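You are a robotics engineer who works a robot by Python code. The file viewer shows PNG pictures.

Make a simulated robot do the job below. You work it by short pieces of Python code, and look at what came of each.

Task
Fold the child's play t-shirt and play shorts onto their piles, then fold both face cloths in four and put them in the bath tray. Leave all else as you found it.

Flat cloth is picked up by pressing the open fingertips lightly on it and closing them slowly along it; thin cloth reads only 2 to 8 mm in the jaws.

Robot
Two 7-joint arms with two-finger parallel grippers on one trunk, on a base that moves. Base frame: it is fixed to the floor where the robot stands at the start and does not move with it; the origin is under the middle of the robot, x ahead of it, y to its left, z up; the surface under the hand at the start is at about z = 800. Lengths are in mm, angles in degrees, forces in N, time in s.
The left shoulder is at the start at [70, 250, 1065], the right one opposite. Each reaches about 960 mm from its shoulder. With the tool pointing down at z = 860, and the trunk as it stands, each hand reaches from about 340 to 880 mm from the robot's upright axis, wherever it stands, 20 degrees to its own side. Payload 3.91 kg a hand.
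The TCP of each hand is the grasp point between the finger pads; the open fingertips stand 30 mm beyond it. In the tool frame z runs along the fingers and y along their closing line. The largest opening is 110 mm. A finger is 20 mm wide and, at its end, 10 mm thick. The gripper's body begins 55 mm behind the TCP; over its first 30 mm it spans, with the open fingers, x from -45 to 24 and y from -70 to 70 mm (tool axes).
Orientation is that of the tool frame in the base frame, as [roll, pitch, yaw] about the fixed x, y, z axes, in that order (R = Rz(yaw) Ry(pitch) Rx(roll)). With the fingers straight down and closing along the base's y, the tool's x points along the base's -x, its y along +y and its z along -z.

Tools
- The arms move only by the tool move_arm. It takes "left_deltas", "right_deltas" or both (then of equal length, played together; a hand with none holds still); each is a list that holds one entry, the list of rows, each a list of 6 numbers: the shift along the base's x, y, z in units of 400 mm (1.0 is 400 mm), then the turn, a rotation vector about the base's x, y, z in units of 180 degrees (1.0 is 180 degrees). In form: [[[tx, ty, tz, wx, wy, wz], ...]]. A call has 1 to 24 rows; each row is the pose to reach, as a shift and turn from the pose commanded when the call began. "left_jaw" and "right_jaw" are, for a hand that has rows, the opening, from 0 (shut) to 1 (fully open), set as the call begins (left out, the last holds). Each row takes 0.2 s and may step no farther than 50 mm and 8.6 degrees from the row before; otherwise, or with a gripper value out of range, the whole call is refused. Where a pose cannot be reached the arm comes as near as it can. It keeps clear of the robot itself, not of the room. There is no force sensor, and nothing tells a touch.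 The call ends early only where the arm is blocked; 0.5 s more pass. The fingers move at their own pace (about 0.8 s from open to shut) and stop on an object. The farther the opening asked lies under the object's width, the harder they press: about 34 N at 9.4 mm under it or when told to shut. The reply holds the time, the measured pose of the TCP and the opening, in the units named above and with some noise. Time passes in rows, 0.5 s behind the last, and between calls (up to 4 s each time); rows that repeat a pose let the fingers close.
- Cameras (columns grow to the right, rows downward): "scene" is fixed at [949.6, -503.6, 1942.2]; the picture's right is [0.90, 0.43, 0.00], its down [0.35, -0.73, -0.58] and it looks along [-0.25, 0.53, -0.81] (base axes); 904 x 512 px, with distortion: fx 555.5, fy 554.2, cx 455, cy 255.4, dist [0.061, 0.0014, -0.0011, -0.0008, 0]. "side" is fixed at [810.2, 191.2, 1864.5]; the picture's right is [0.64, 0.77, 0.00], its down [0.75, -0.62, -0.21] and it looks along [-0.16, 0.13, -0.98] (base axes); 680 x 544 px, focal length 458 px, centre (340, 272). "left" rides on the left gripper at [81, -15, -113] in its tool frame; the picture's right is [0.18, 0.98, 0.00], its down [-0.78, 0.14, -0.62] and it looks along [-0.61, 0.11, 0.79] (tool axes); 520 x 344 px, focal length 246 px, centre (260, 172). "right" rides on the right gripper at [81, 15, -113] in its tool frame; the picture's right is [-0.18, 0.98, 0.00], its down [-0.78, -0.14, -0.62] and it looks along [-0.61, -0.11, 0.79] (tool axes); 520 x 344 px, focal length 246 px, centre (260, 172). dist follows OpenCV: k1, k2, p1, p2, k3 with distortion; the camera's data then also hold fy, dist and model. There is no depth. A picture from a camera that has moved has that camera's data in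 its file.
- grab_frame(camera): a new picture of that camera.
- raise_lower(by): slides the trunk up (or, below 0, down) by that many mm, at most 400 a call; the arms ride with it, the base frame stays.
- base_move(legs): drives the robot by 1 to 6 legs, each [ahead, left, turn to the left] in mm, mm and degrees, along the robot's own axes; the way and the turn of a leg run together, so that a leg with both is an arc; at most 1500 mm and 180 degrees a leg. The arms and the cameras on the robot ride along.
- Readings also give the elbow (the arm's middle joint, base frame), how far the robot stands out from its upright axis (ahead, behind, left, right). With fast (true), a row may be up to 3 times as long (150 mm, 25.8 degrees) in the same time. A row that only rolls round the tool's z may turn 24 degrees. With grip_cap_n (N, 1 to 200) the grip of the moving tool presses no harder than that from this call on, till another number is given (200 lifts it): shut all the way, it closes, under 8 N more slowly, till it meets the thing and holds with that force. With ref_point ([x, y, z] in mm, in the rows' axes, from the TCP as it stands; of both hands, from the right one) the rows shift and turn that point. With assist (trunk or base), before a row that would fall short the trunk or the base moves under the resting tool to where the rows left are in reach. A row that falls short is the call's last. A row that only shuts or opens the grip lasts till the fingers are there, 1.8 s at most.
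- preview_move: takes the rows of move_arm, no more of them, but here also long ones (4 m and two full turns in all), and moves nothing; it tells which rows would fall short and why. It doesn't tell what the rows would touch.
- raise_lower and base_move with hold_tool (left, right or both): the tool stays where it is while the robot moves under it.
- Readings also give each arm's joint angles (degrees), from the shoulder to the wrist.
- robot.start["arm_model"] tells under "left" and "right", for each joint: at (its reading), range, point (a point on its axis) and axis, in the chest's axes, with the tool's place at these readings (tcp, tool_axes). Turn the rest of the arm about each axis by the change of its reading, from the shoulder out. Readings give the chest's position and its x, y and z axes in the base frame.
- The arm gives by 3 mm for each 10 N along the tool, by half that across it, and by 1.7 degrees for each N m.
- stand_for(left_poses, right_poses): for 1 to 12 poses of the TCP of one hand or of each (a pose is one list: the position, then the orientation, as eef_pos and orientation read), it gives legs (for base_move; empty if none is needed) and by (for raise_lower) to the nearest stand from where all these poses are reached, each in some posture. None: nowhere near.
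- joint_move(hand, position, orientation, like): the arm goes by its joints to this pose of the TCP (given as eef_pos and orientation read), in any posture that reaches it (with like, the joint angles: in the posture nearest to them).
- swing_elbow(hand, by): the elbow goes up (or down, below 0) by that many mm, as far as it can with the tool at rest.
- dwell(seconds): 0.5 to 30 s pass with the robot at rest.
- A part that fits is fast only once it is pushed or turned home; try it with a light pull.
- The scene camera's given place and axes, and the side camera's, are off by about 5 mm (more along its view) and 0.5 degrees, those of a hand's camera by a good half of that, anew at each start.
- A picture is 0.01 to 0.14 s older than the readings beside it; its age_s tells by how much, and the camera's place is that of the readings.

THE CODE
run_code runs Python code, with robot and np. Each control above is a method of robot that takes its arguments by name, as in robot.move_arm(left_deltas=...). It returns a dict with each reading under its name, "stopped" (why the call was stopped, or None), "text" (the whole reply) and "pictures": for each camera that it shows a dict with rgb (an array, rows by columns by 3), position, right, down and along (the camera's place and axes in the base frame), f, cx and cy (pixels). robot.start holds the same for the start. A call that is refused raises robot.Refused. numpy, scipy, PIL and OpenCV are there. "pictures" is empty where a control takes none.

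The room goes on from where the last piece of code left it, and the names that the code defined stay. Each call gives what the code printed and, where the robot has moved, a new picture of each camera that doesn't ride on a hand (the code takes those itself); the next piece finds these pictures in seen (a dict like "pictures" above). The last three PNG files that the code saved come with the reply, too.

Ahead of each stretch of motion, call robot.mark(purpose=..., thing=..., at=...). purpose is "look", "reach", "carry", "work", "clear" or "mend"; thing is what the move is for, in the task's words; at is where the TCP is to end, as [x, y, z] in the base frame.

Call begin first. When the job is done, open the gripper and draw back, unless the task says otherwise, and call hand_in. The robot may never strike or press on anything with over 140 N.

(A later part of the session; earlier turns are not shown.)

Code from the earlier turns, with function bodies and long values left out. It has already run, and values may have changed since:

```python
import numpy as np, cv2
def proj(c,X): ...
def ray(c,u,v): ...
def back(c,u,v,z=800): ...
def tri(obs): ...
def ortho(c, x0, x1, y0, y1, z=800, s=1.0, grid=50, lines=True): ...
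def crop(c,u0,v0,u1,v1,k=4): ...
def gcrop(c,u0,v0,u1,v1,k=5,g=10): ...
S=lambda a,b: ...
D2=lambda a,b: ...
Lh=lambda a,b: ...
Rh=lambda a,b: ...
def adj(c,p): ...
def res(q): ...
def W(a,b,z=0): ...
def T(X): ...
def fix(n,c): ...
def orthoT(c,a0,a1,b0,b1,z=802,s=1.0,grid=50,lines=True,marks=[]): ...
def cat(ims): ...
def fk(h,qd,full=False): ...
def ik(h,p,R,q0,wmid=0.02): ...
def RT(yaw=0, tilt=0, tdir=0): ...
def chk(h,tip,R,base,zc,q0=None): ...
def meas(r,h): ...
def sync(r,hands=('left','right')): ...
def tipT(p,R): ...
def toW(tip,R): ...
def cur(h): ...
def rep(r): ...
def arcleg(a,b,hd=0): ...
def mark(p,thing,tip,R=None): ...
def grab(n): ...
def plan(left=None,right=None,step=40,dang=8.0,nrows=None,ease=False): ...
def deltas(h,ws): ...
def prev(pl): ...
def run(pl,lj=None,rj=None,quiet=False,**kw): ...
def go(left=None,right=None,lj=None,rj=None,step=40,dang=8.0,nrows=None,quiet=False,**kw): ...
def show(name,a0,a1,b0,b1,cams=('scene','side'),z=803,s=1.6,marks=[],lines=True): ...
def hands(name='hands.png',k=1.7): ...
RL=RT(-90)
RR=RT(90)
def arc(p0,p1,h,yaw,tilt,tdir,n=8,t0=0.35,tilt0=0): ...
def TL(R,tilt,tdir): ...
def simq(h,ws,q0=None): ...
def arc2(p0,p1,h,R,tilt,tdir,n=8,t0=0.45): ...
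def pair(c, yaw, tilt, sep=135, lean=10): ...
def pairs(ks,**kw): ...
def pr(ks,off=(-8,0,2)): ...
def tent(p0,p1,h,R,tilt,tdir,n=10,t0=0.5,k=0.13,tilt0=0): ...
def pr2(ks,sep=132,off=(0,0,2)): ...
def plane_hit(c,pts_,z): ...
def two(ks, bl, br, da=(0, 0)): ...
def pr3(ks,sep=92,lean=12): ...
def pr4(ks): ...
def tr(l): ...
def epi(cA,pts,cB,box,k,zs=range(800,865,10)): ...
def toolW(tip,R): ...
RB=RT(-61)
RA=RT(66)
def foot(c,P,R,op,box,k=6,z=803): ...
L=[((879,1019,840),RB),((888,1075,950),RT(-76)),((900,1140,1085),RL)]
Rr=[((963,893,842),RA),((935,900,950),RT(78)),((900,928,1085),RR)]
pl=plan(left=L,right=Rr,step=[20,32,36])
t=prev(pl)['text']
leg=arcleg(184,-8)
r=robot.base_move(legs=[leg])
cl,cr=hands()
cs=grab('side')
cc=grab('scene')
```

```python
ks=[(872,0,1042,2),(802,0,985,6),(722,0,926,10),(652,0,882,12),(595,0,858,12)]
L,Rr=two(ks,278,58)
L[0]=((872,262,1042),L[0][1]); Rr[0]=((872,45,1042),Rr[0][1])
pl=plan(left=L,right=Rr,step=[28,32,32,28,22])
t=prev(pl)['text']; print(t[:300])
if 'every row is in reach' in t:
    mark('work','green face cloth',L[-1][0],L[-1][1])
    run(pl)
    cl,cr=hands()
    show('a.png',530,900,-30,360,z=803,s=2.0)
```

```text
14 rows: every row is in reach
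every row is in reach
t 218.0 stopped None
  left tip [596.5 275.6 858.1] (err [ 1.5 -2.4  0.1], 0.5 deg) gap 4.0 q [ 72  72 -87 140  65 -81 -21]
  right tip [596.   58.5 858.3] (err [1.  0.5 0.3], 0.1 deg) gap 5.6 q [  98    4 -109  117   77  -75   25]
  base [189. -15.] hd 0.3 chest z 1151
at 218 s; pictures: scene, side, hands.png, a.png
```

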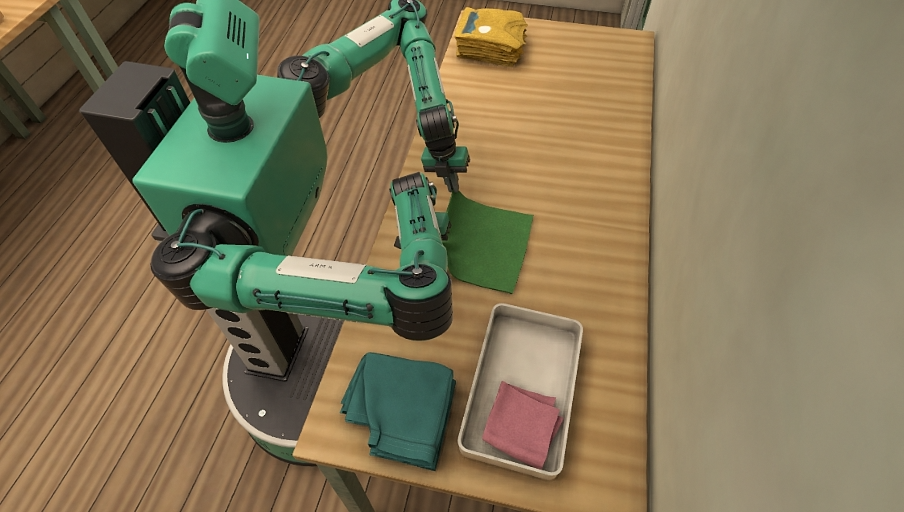

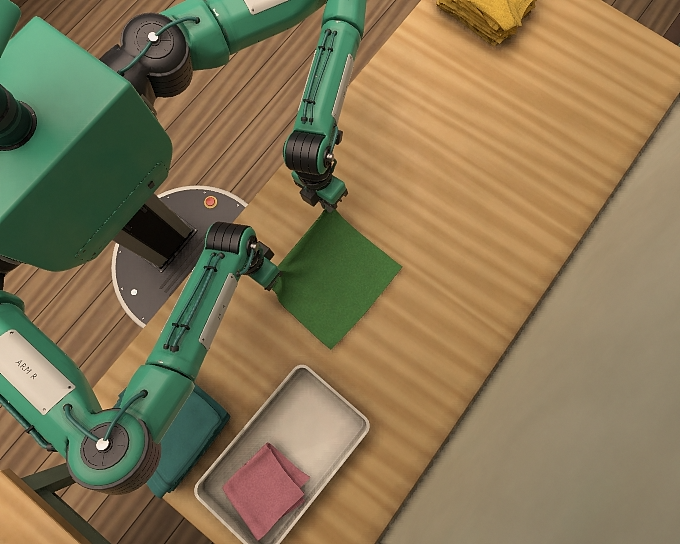

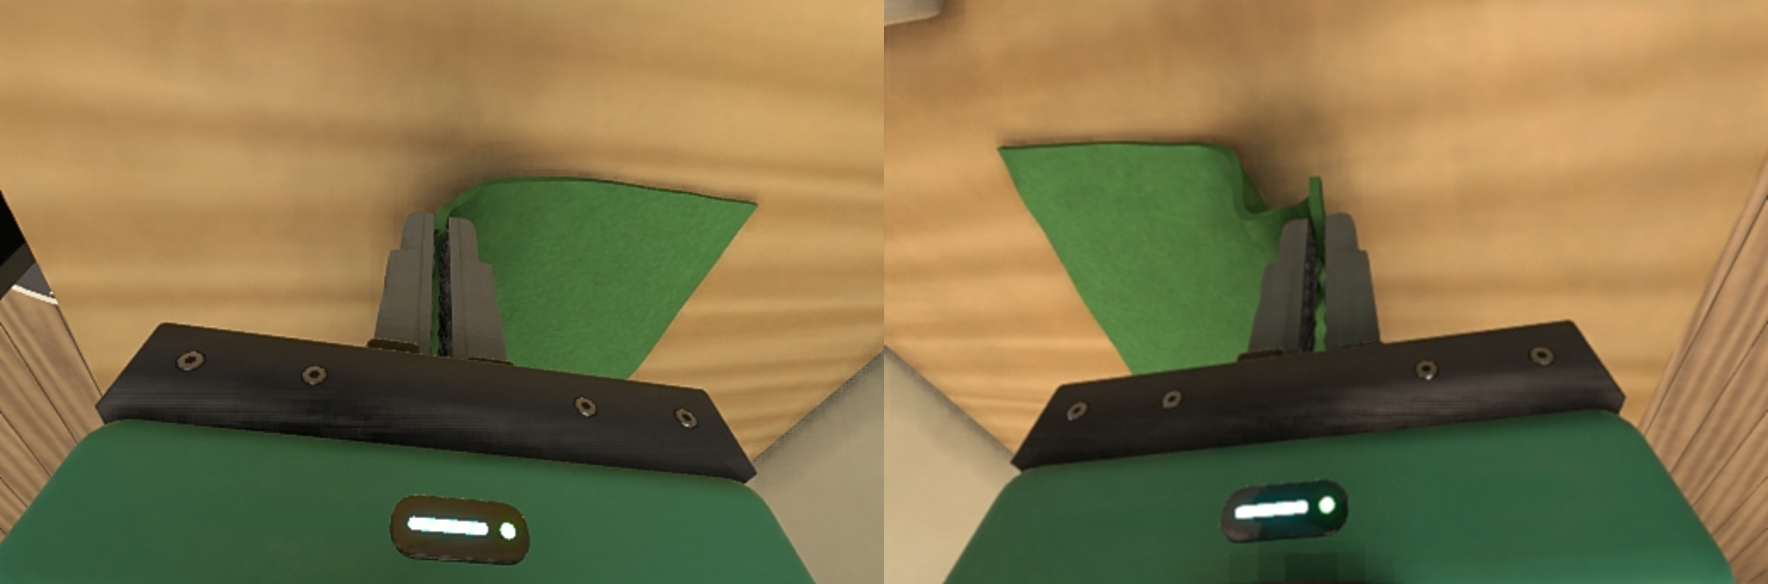

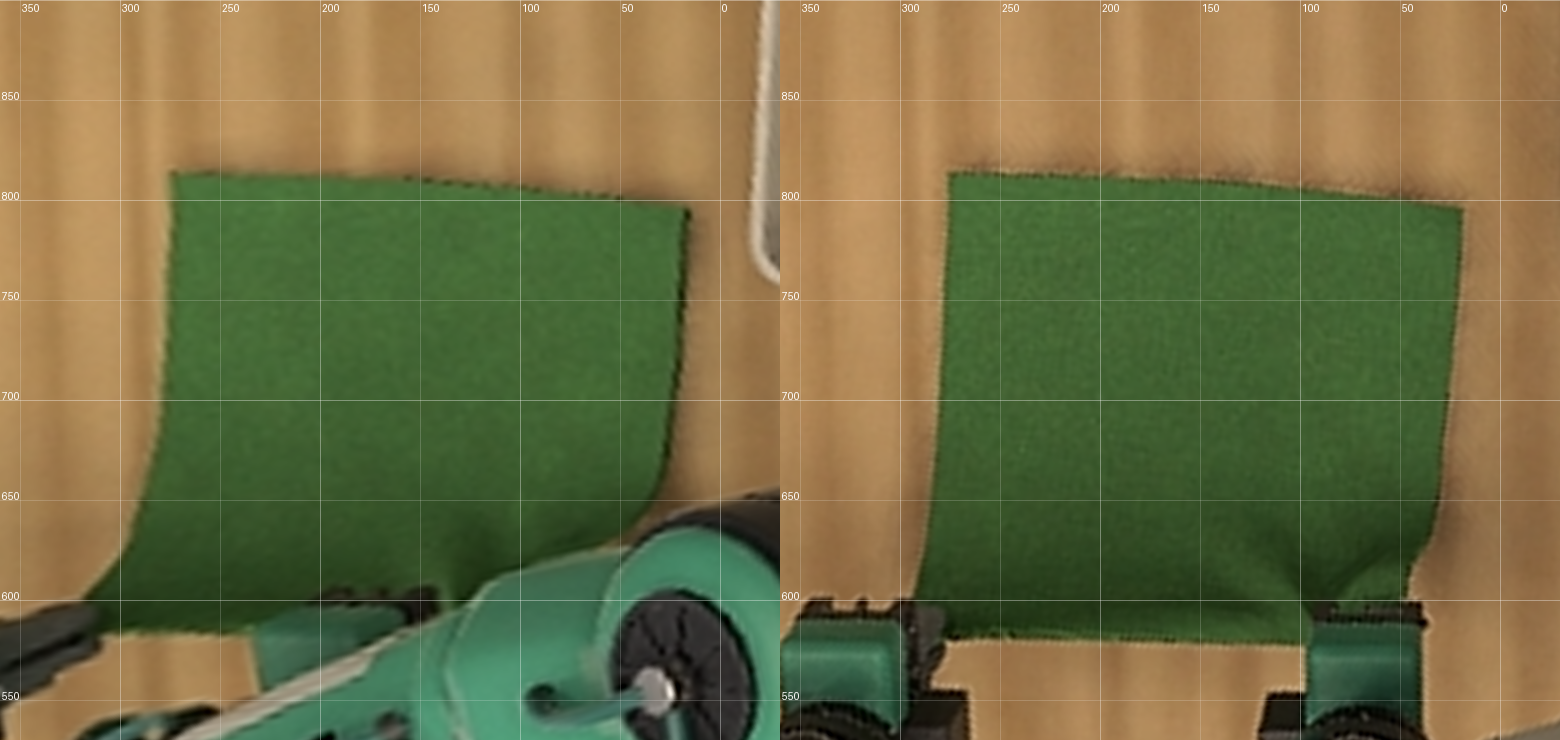

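```python
cs=grab('side');cc=grab('scene')
cat([gcrop(cl,215,90,330,205,7),gcrop(cr,180,70,300,205,7)]).save('a.png')
cat([gcrop(cs,255,190,355,310,7),gcrop(cc,435,170,495,230,12)]).save('b.png')
print('D',T(back(cl,446,120.5,803.5)),'C',T(back(cr,68,87.5,803.5)))
for u,v in[(400,114),(350,106),(310,105)]: print('left edge',np.round(T(back(cl,u,v,803.5)),1))
for u,v in[(100,85),(140,84),(180,85)]: print('right edge',np.round(T(back(cr,u,v,803.5)),1))
```

```text
D [812.50592021 275.3385829  803.5       ] C [792.02686493  25.12986617 803.5       ]
left edge [750.8 278.  803.5]
left edge [692.1 281.5 803.5]
left edge [652.5 279.  803.5]
right edge [754.3  26.7 803.5]
right edge [712.1  30.2 803.5]
right edge [673.9  35.1 803.5]
at 218 s; pictures: a.png, b.png
```

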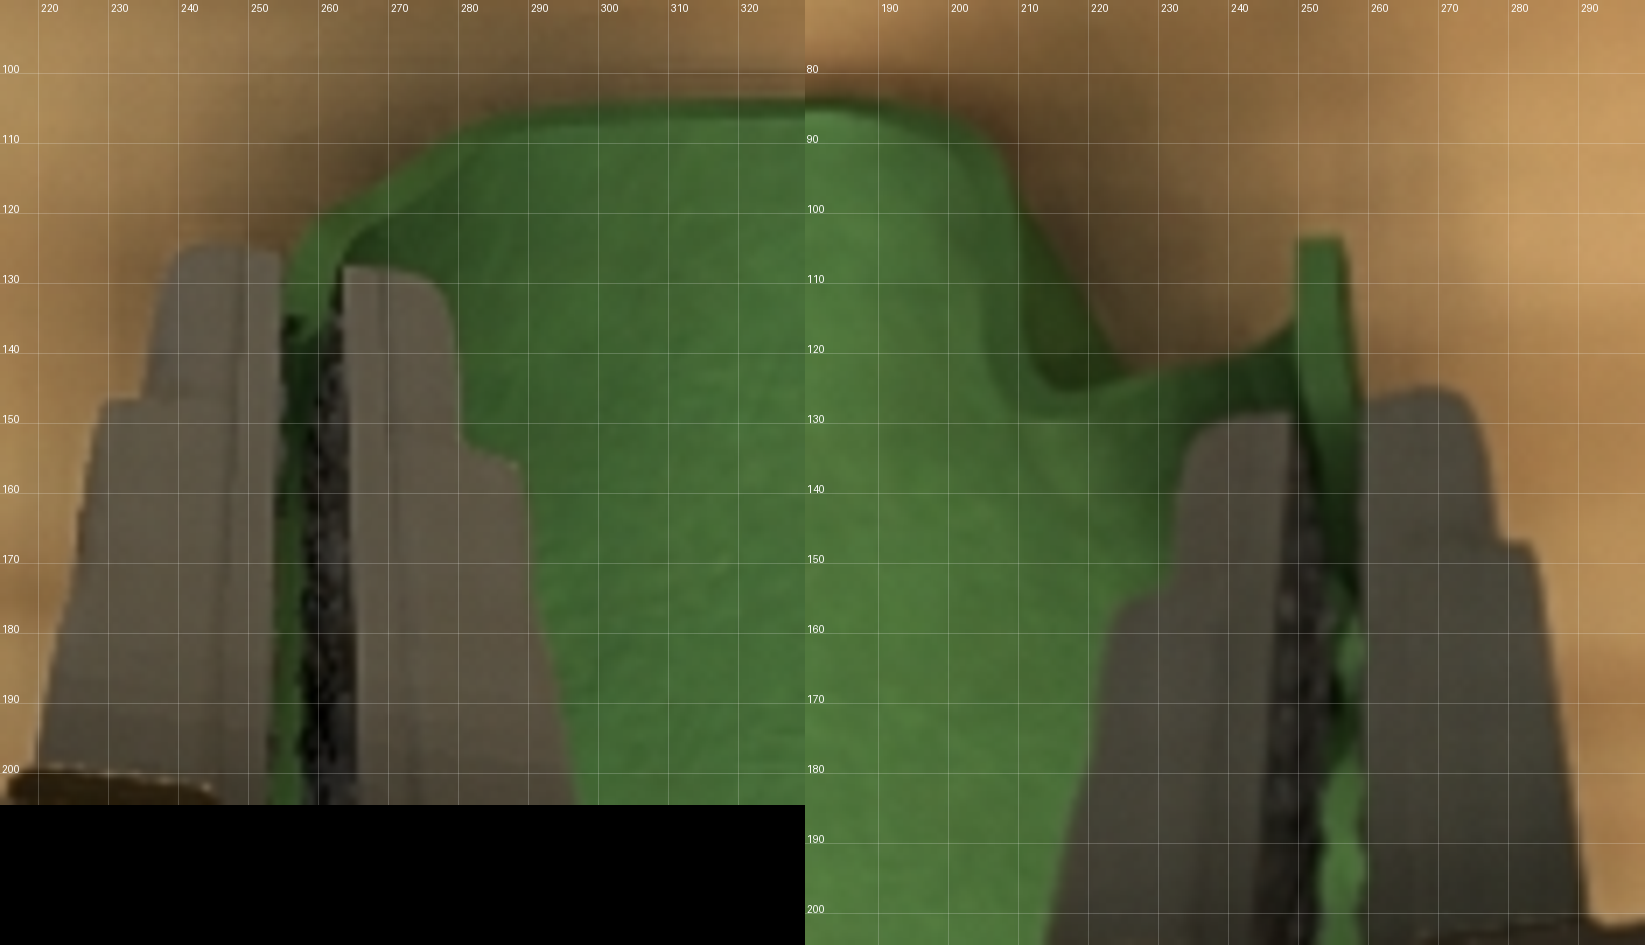

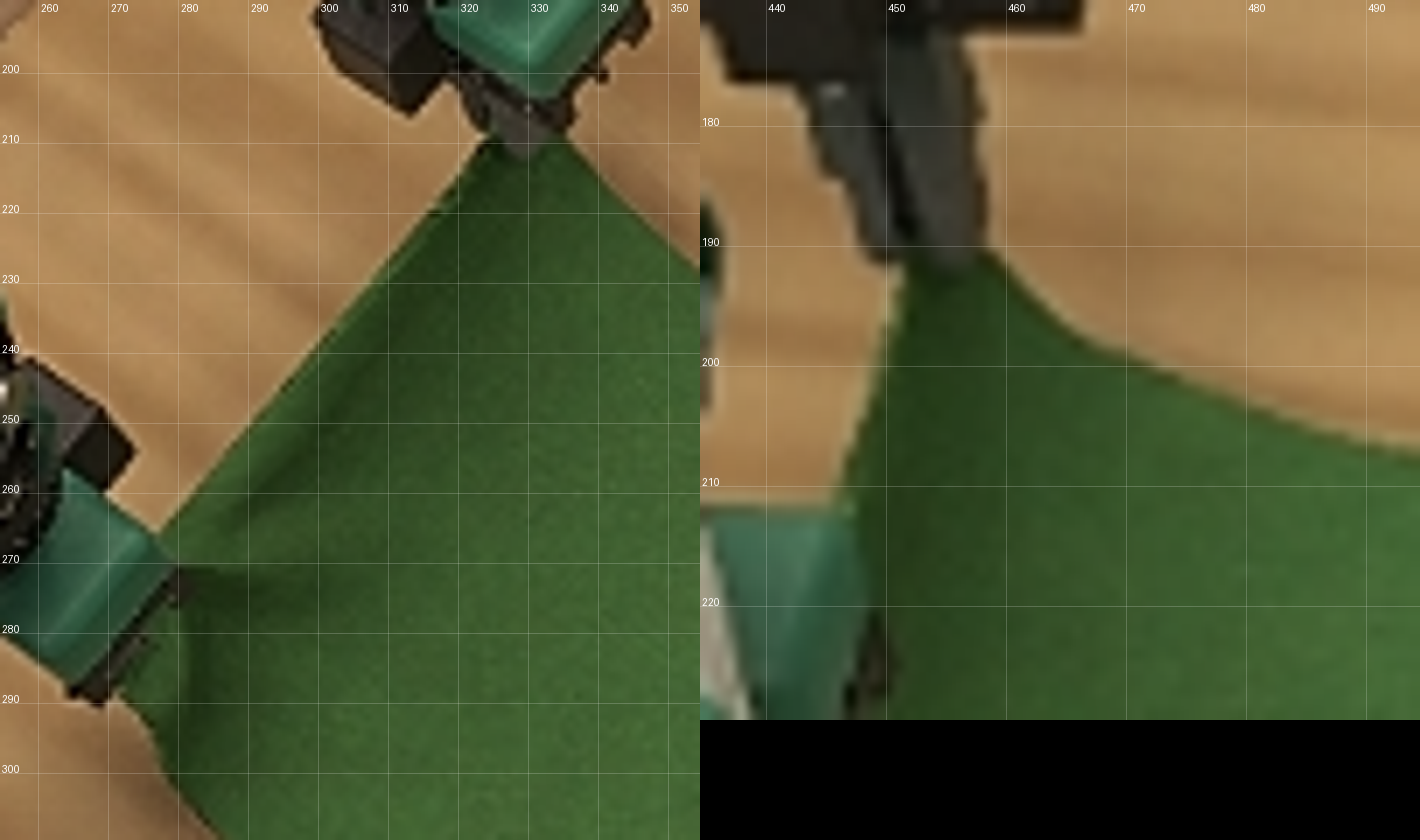

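```python
def RLg(t,ln=0,y=0): return TL(RT(-90+y,t,0),ln,-90)
def RRg(t,ln=0,y=0): return TL(RT(90+y,t,0),ln,-90)
L=[((622,277,885),RLg(1,0,-1)),((672,274,897),RLg(-12,0,-2)),((727,271,884),RLg(-22,0,-3)),((770,268,851),RLg(-27,0,-4)),((788,267,826),RLg(-27,0,-4))]
Rr=[((616,56,881),RRg(1,5,-1)),((659,51,892),RRg(-12,10,-2)),((709,46,880),RRg(-22,15,-3)),((750,42,850),RRg(-27,17,-4)),((768,40,827),RRg(-27,17,-4))]
pl=plan(left=L,right=Rr,step=[26,30,30,26,18])
t=prev(pl)['text']; print(t[:400])
print(simq('right',pl['right']),simq('left',pl['left']))
```

```text
10 rows: every row is in reach
every row is in reach
(array([  83.,   -8., -104.,   47.,  108., -105.,  -26.]), np.float64(0.0), 'elbow', array([ 648., -188., 1102.]), 'wrist', array([ 868.,   97., 1014.])) (array([  86.,   36., -104.,   72.,  107.,  -96.,  -60.]), np.float64(0.0), 'elbow', array([ 587.,  457., 1125.]), 'wrist', array([ 888.,  267., 1022.]))
at 218 s; pictures: scene, side
```

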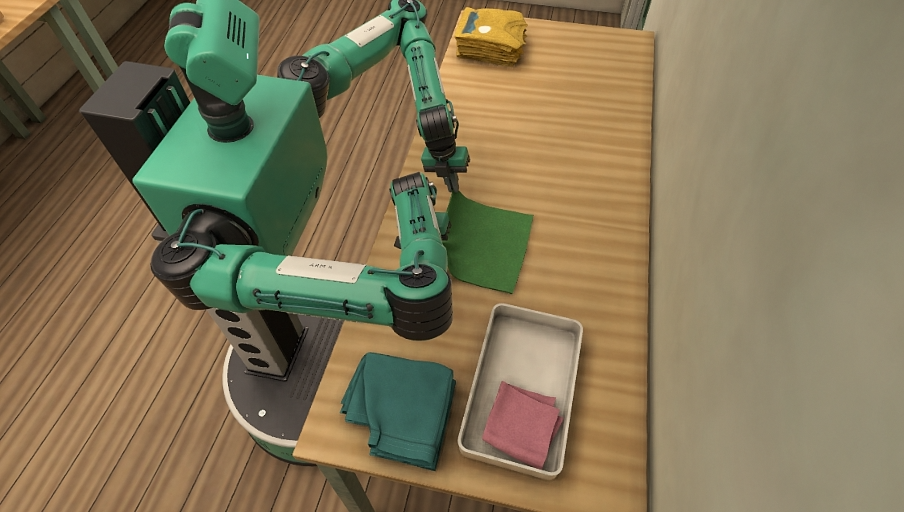

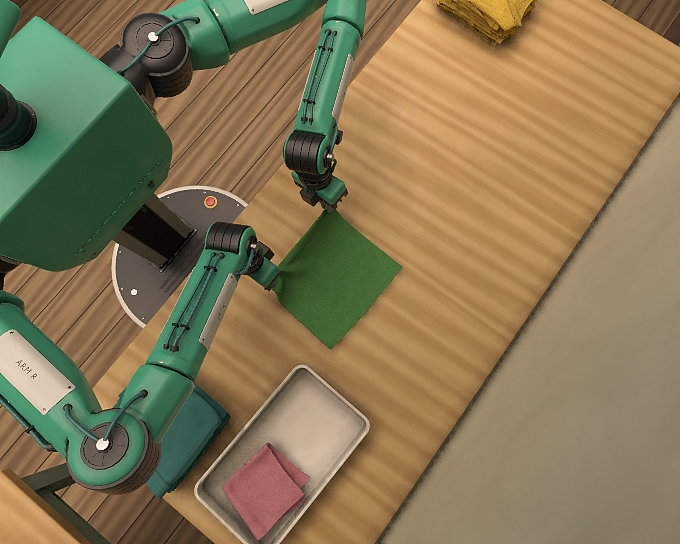

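```python
mark('work','green face cloth',(794,266,816),L[-1][1])
run(pl)
cl,cr=hands()
cat([orthoT(cl,640,860,180,340,z=803.5,s=4),orthoT(cr,640,860,-30,130,z=803.5,s=4)]).save('a.png')
show('b.png',620,880,-20,330,z=805,s=2.2)
```

```text
t 220.5 stopped None
  left tip [787.1 264.8 825.9] (err [-0.9 -2.2 -0.1], 0.4 deg) gap 3.7 q [  77   38  -87   74   97 -104  -57]
  right tip [766.4  39.9 828.2] (err [-1.6 -0.1  1.2], 0.4 deg) gap 2.9 q [  86   -7 -107   50  111 -102  -26]
  base [189. -15.] hd 0.3 chest z 1153
at 221 s; pictures: scene, side, hands.png, a.png, b.png
```

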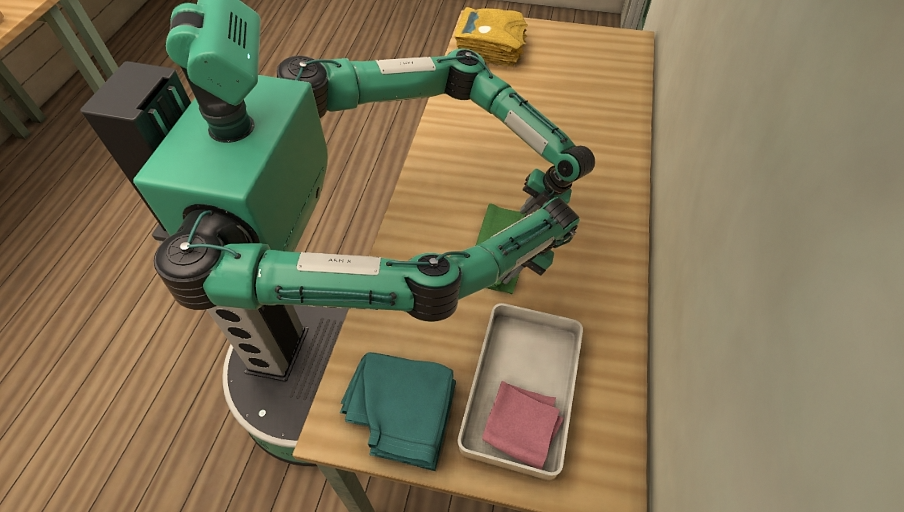

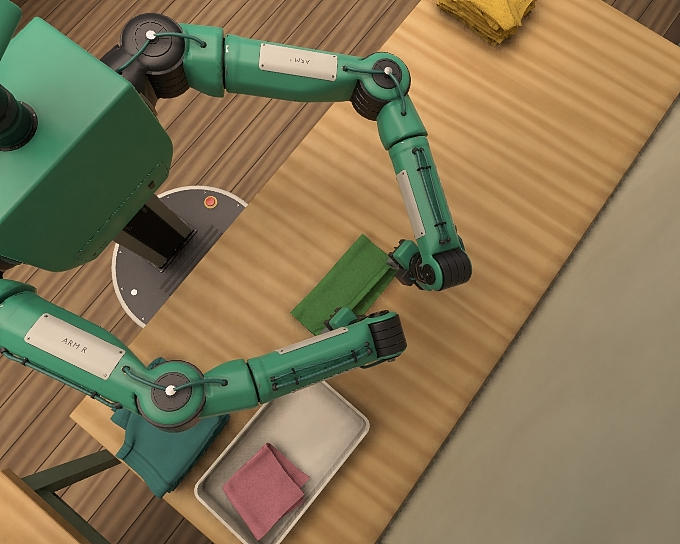

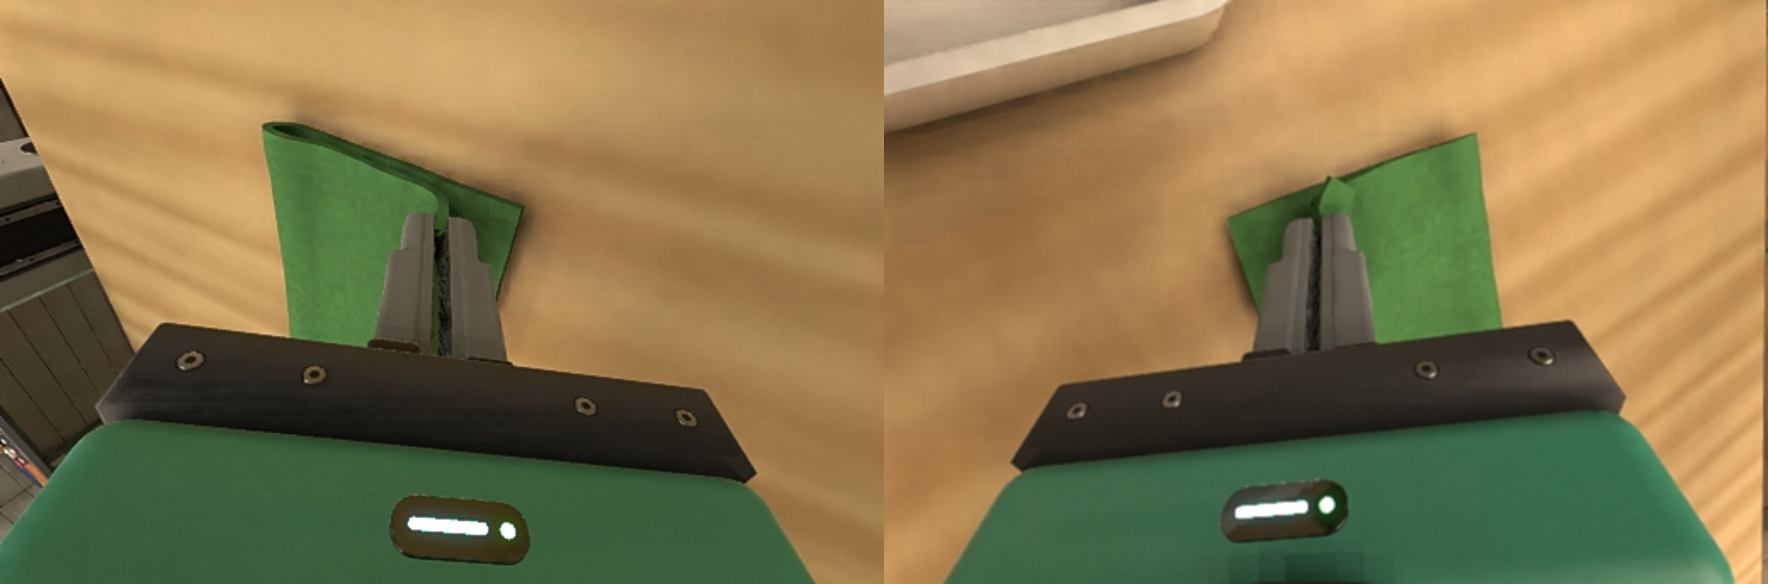

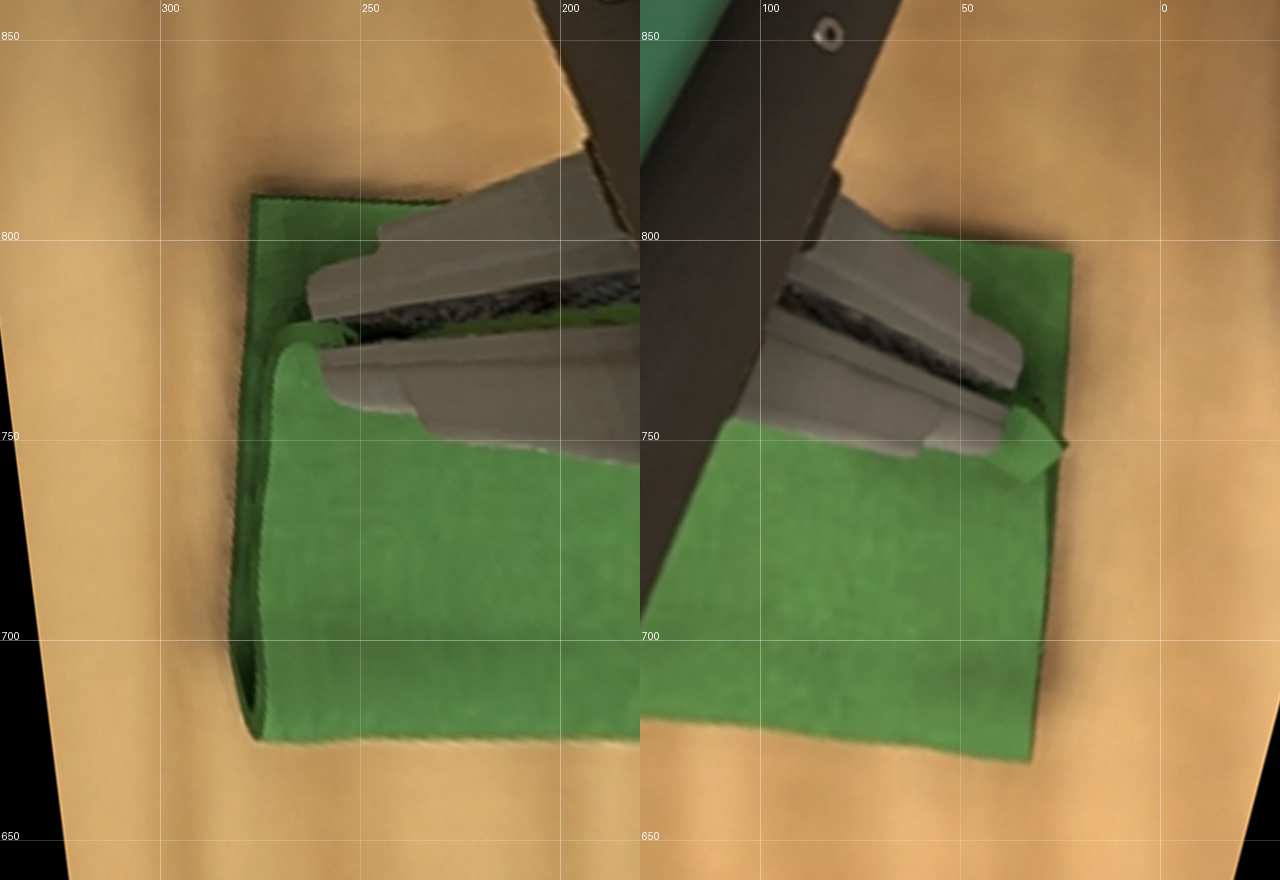

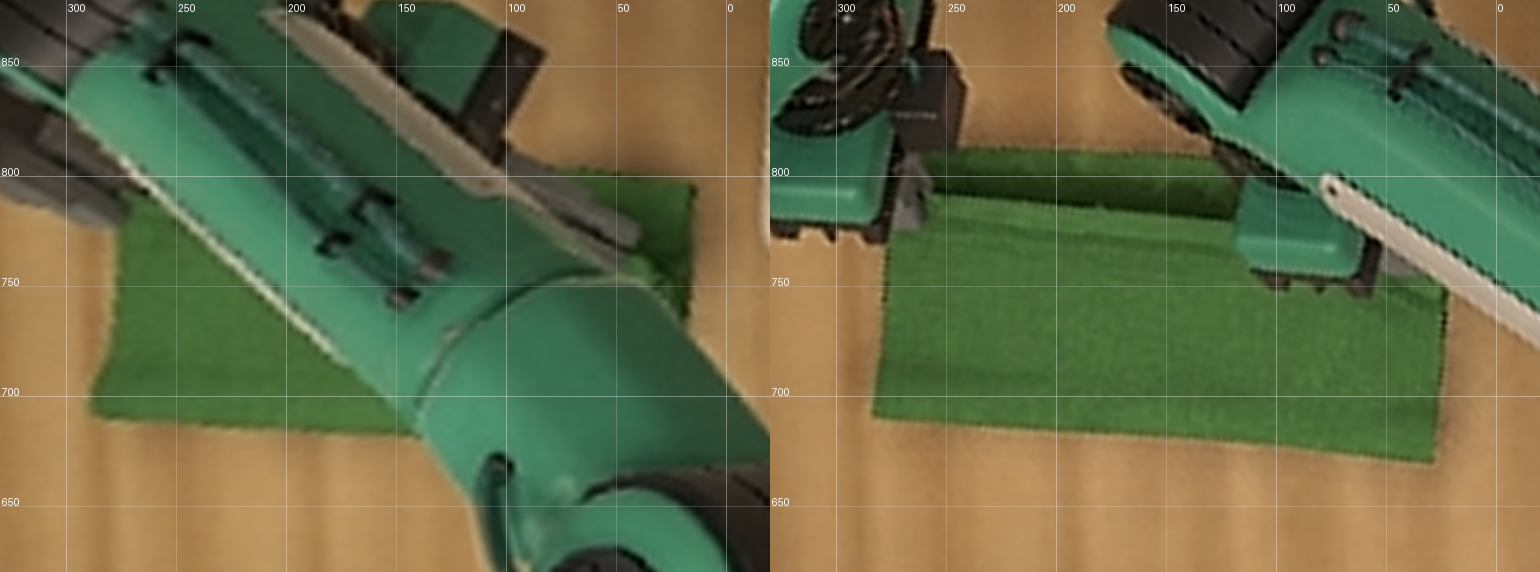

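```python
cs=grab('side');cc=grab('scene')
cat([gcrop(cr,225,85,300,150,12),gcrop(cc,485,255,535,300,17)]).save('a.png')
```

```text
at 221 s; pictures: a.png
```

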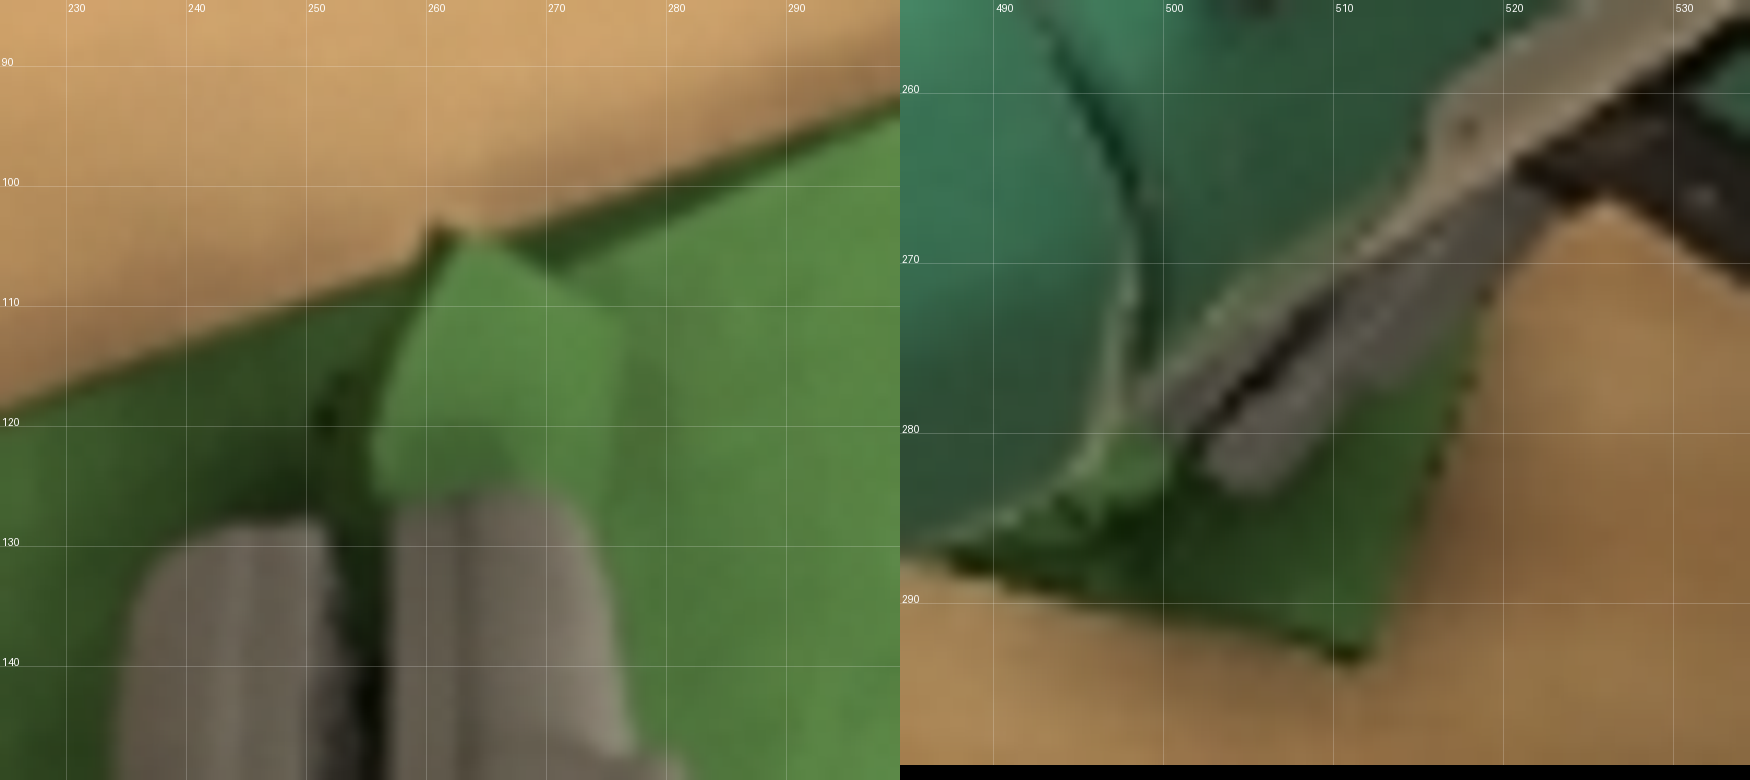

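```python
RLe,RRe=L[-1][1],Rr[-1][1]
go(left=[((789,267,817),RLe)],right=[((770,39,819),RRe)],nrows=2,quiet=True)
mark('clear','green face cloth',(830,285,900),RLg(-10))
go(left=[((790,267,819),RLe)],right=[((771,39,822),RRe)],nrows=2,lj=24,rj=24,quiet=True)
go(left=[((812,268,834),RLe),((828,280,865),RLg(-20,0,0)),((815,300,925),RLg(-5,0,10))],right=[((794,39,837),RRe),((812,32,868),RRg(-20,10,-4)),((815,20,925),RRg(-5,0,10))],step=[16,28,36])
cl,cr=hands()
show('b.png',620,880,-20,330,z=805,s=2.2)
```

```text
t 225.0 stopped None
  left tip [814.5 298.5 927.3] (err [-0.5 -1.5  2.3], 0.2 deg) gap 23.9 q [ 85  48 -83  89  90 -97 -40]
  right tip [815.6  19.4 928.3] (err [ 0.6 -0.6  3.3], 0.3 deg) gap 23.8 q [  96    9 -100   74  103  -85  -36]
  base [189. -15.] hd 0.3 chest z 1152
at 225 s; pictures: scene, side, hands.png, b.png
```

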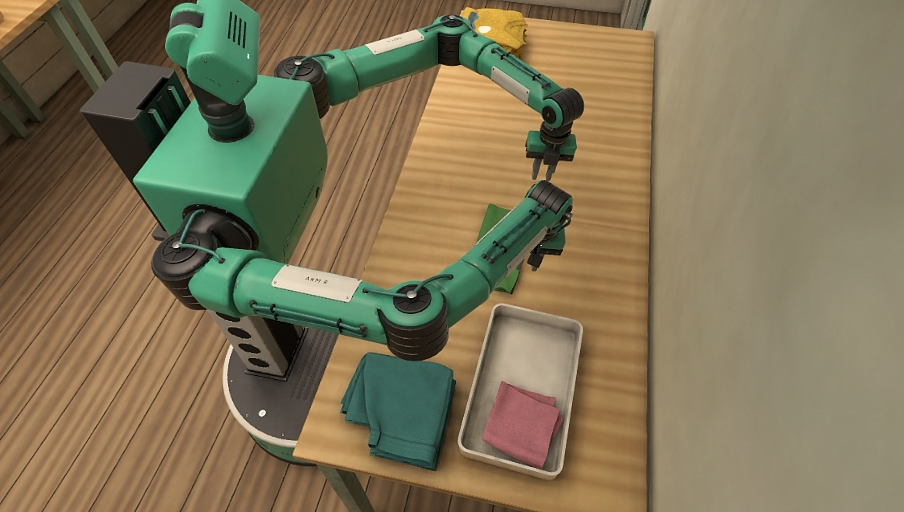

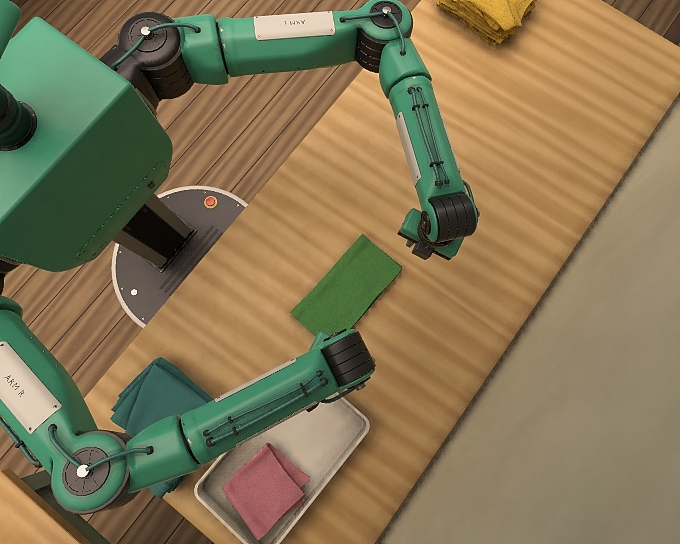

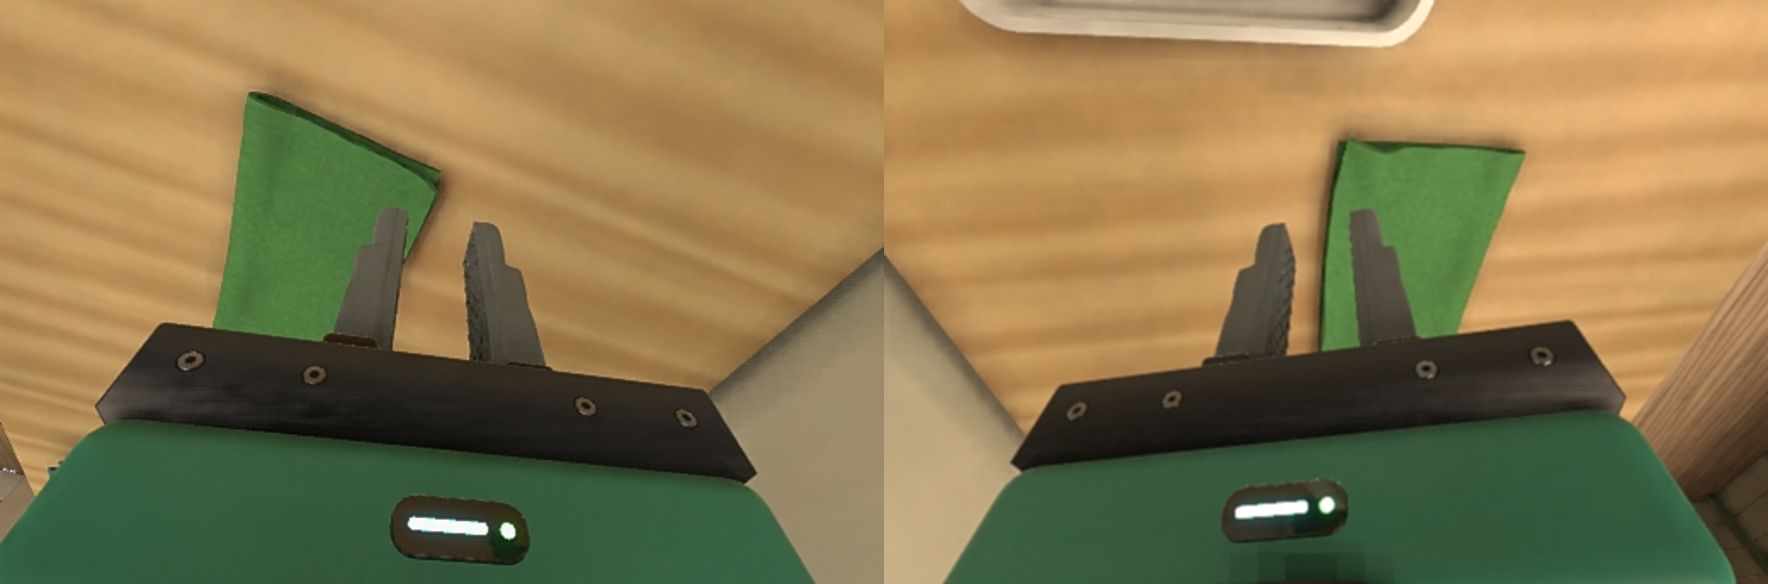

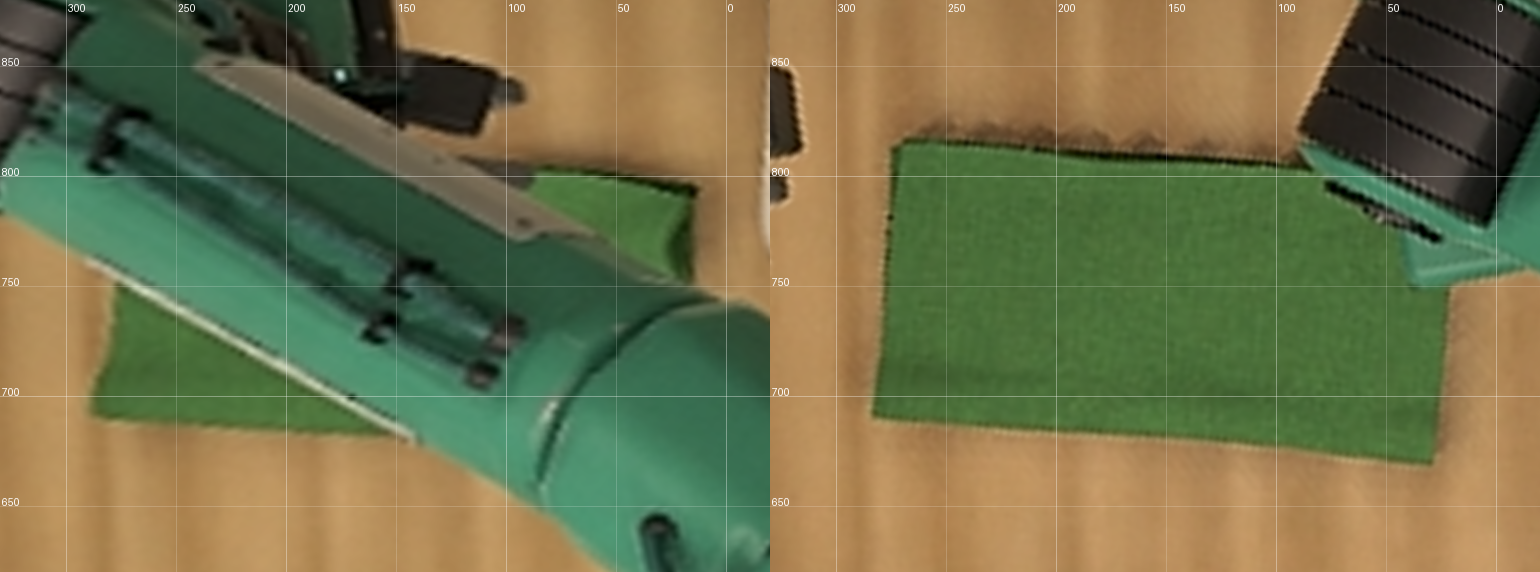

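```python
cat([orthoT(cl,640,860,140,320,z=806,s=4),orthoT(cr,640,860,-20,160,z=806,s=4)]).save('a.png')
def p2(ks,yaw=176,sep=92,lean=12):
    return pr3([((a,b,z),yaw,t) for a,b,z,t in ks],sep,lean)
Lh,Rh=p2([(735,57,880,0),(735,57,845,0)])
L=[((735,175,925),TL(RT(-40),6,0))]+Lh; Rr=[((803,35,922),TL(RT(140),6,180))]+Rh
pl=plan(left=L,right=Rr,step=[45,40,25])
t=prev(pl)['text']; print(t[:400]); print(Lh[-1][0],Rh[-1][0])
print(simq('right',pl['right']),simq('left',pl['left']))
```

```text
12 rows: every row is in reach
every row is in reach
[689.11205369  60.20879779 845.        ] [780.88794631  53.79120221 845.        ]
(array([  84.,    4.,  -96.,   69.,   98.,  -87., -111.]), np.float64(0.0), 'elbow', array([ 657., -275., 1110.]), 'wrist', array([ 826.,   51., 1060.])) (array([  85.,   31., -100.,  118.,   69.,  -80.,   85.]), np.float64(0.0), 'elbow', array([ 606.,  427., 1121.]), 'wrist', array([ 644.,   63., 1060.]))
at 225 s; pictures: scene, side, a.png
```

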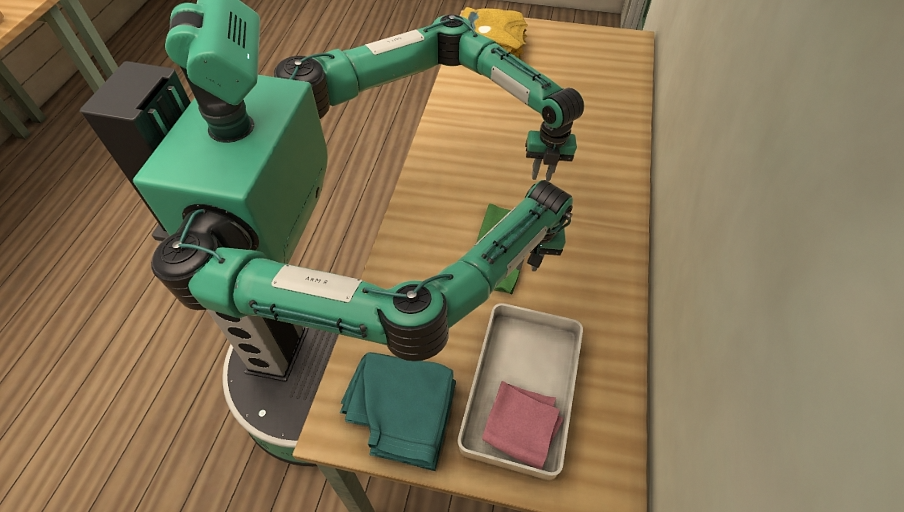

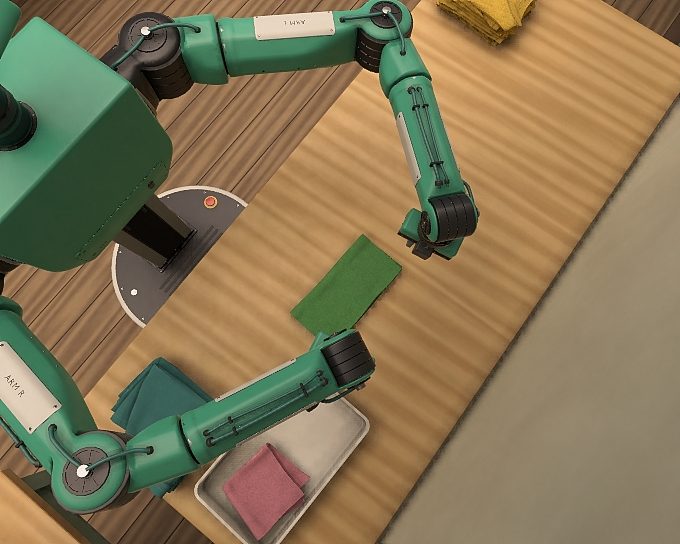

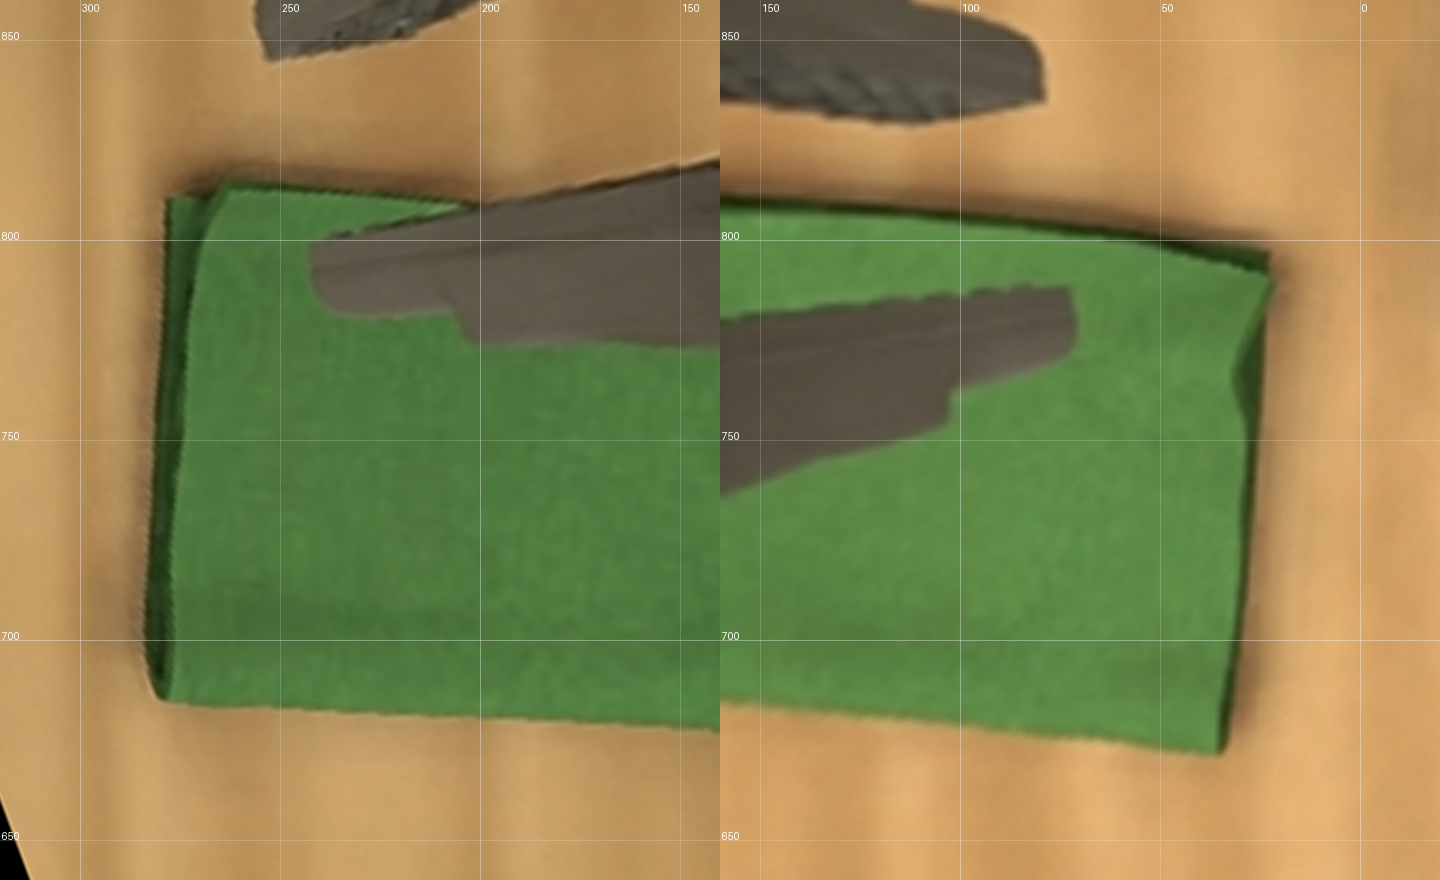

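```python
mark('reach','green face cloth',(689,60,803),Lh[-1][1])
run(pl,lj=46,rj=46)
cl,cr=hands()
cat([foot(cl,Lh[-1][0],Lh[-1][1],46,(180,60,340,190),5,807),foot(cr,Rh[-1][0],Rh[-1][1],46,(180,60,340,190),5,807)]).save('a.png')
```

```text
t 228.6 stopped None
  left tip [690.4  60.7 846.2] (err [1.3 0.5 1.2], 0.3 deg) gap 45.7 q [ 76  32 -88 118  64 -89  82]
  right tip [780.3  50.9 845.5] (err [-0.6 -2.9  0.5], 0.4 deg) gap 45.8 q [  87    5  -98   71  101  -85 -111]
  base [189. -16.] hd 0.3 chest z 1149
at 229 s; pictures: scene, side, hands.png, a.png
```

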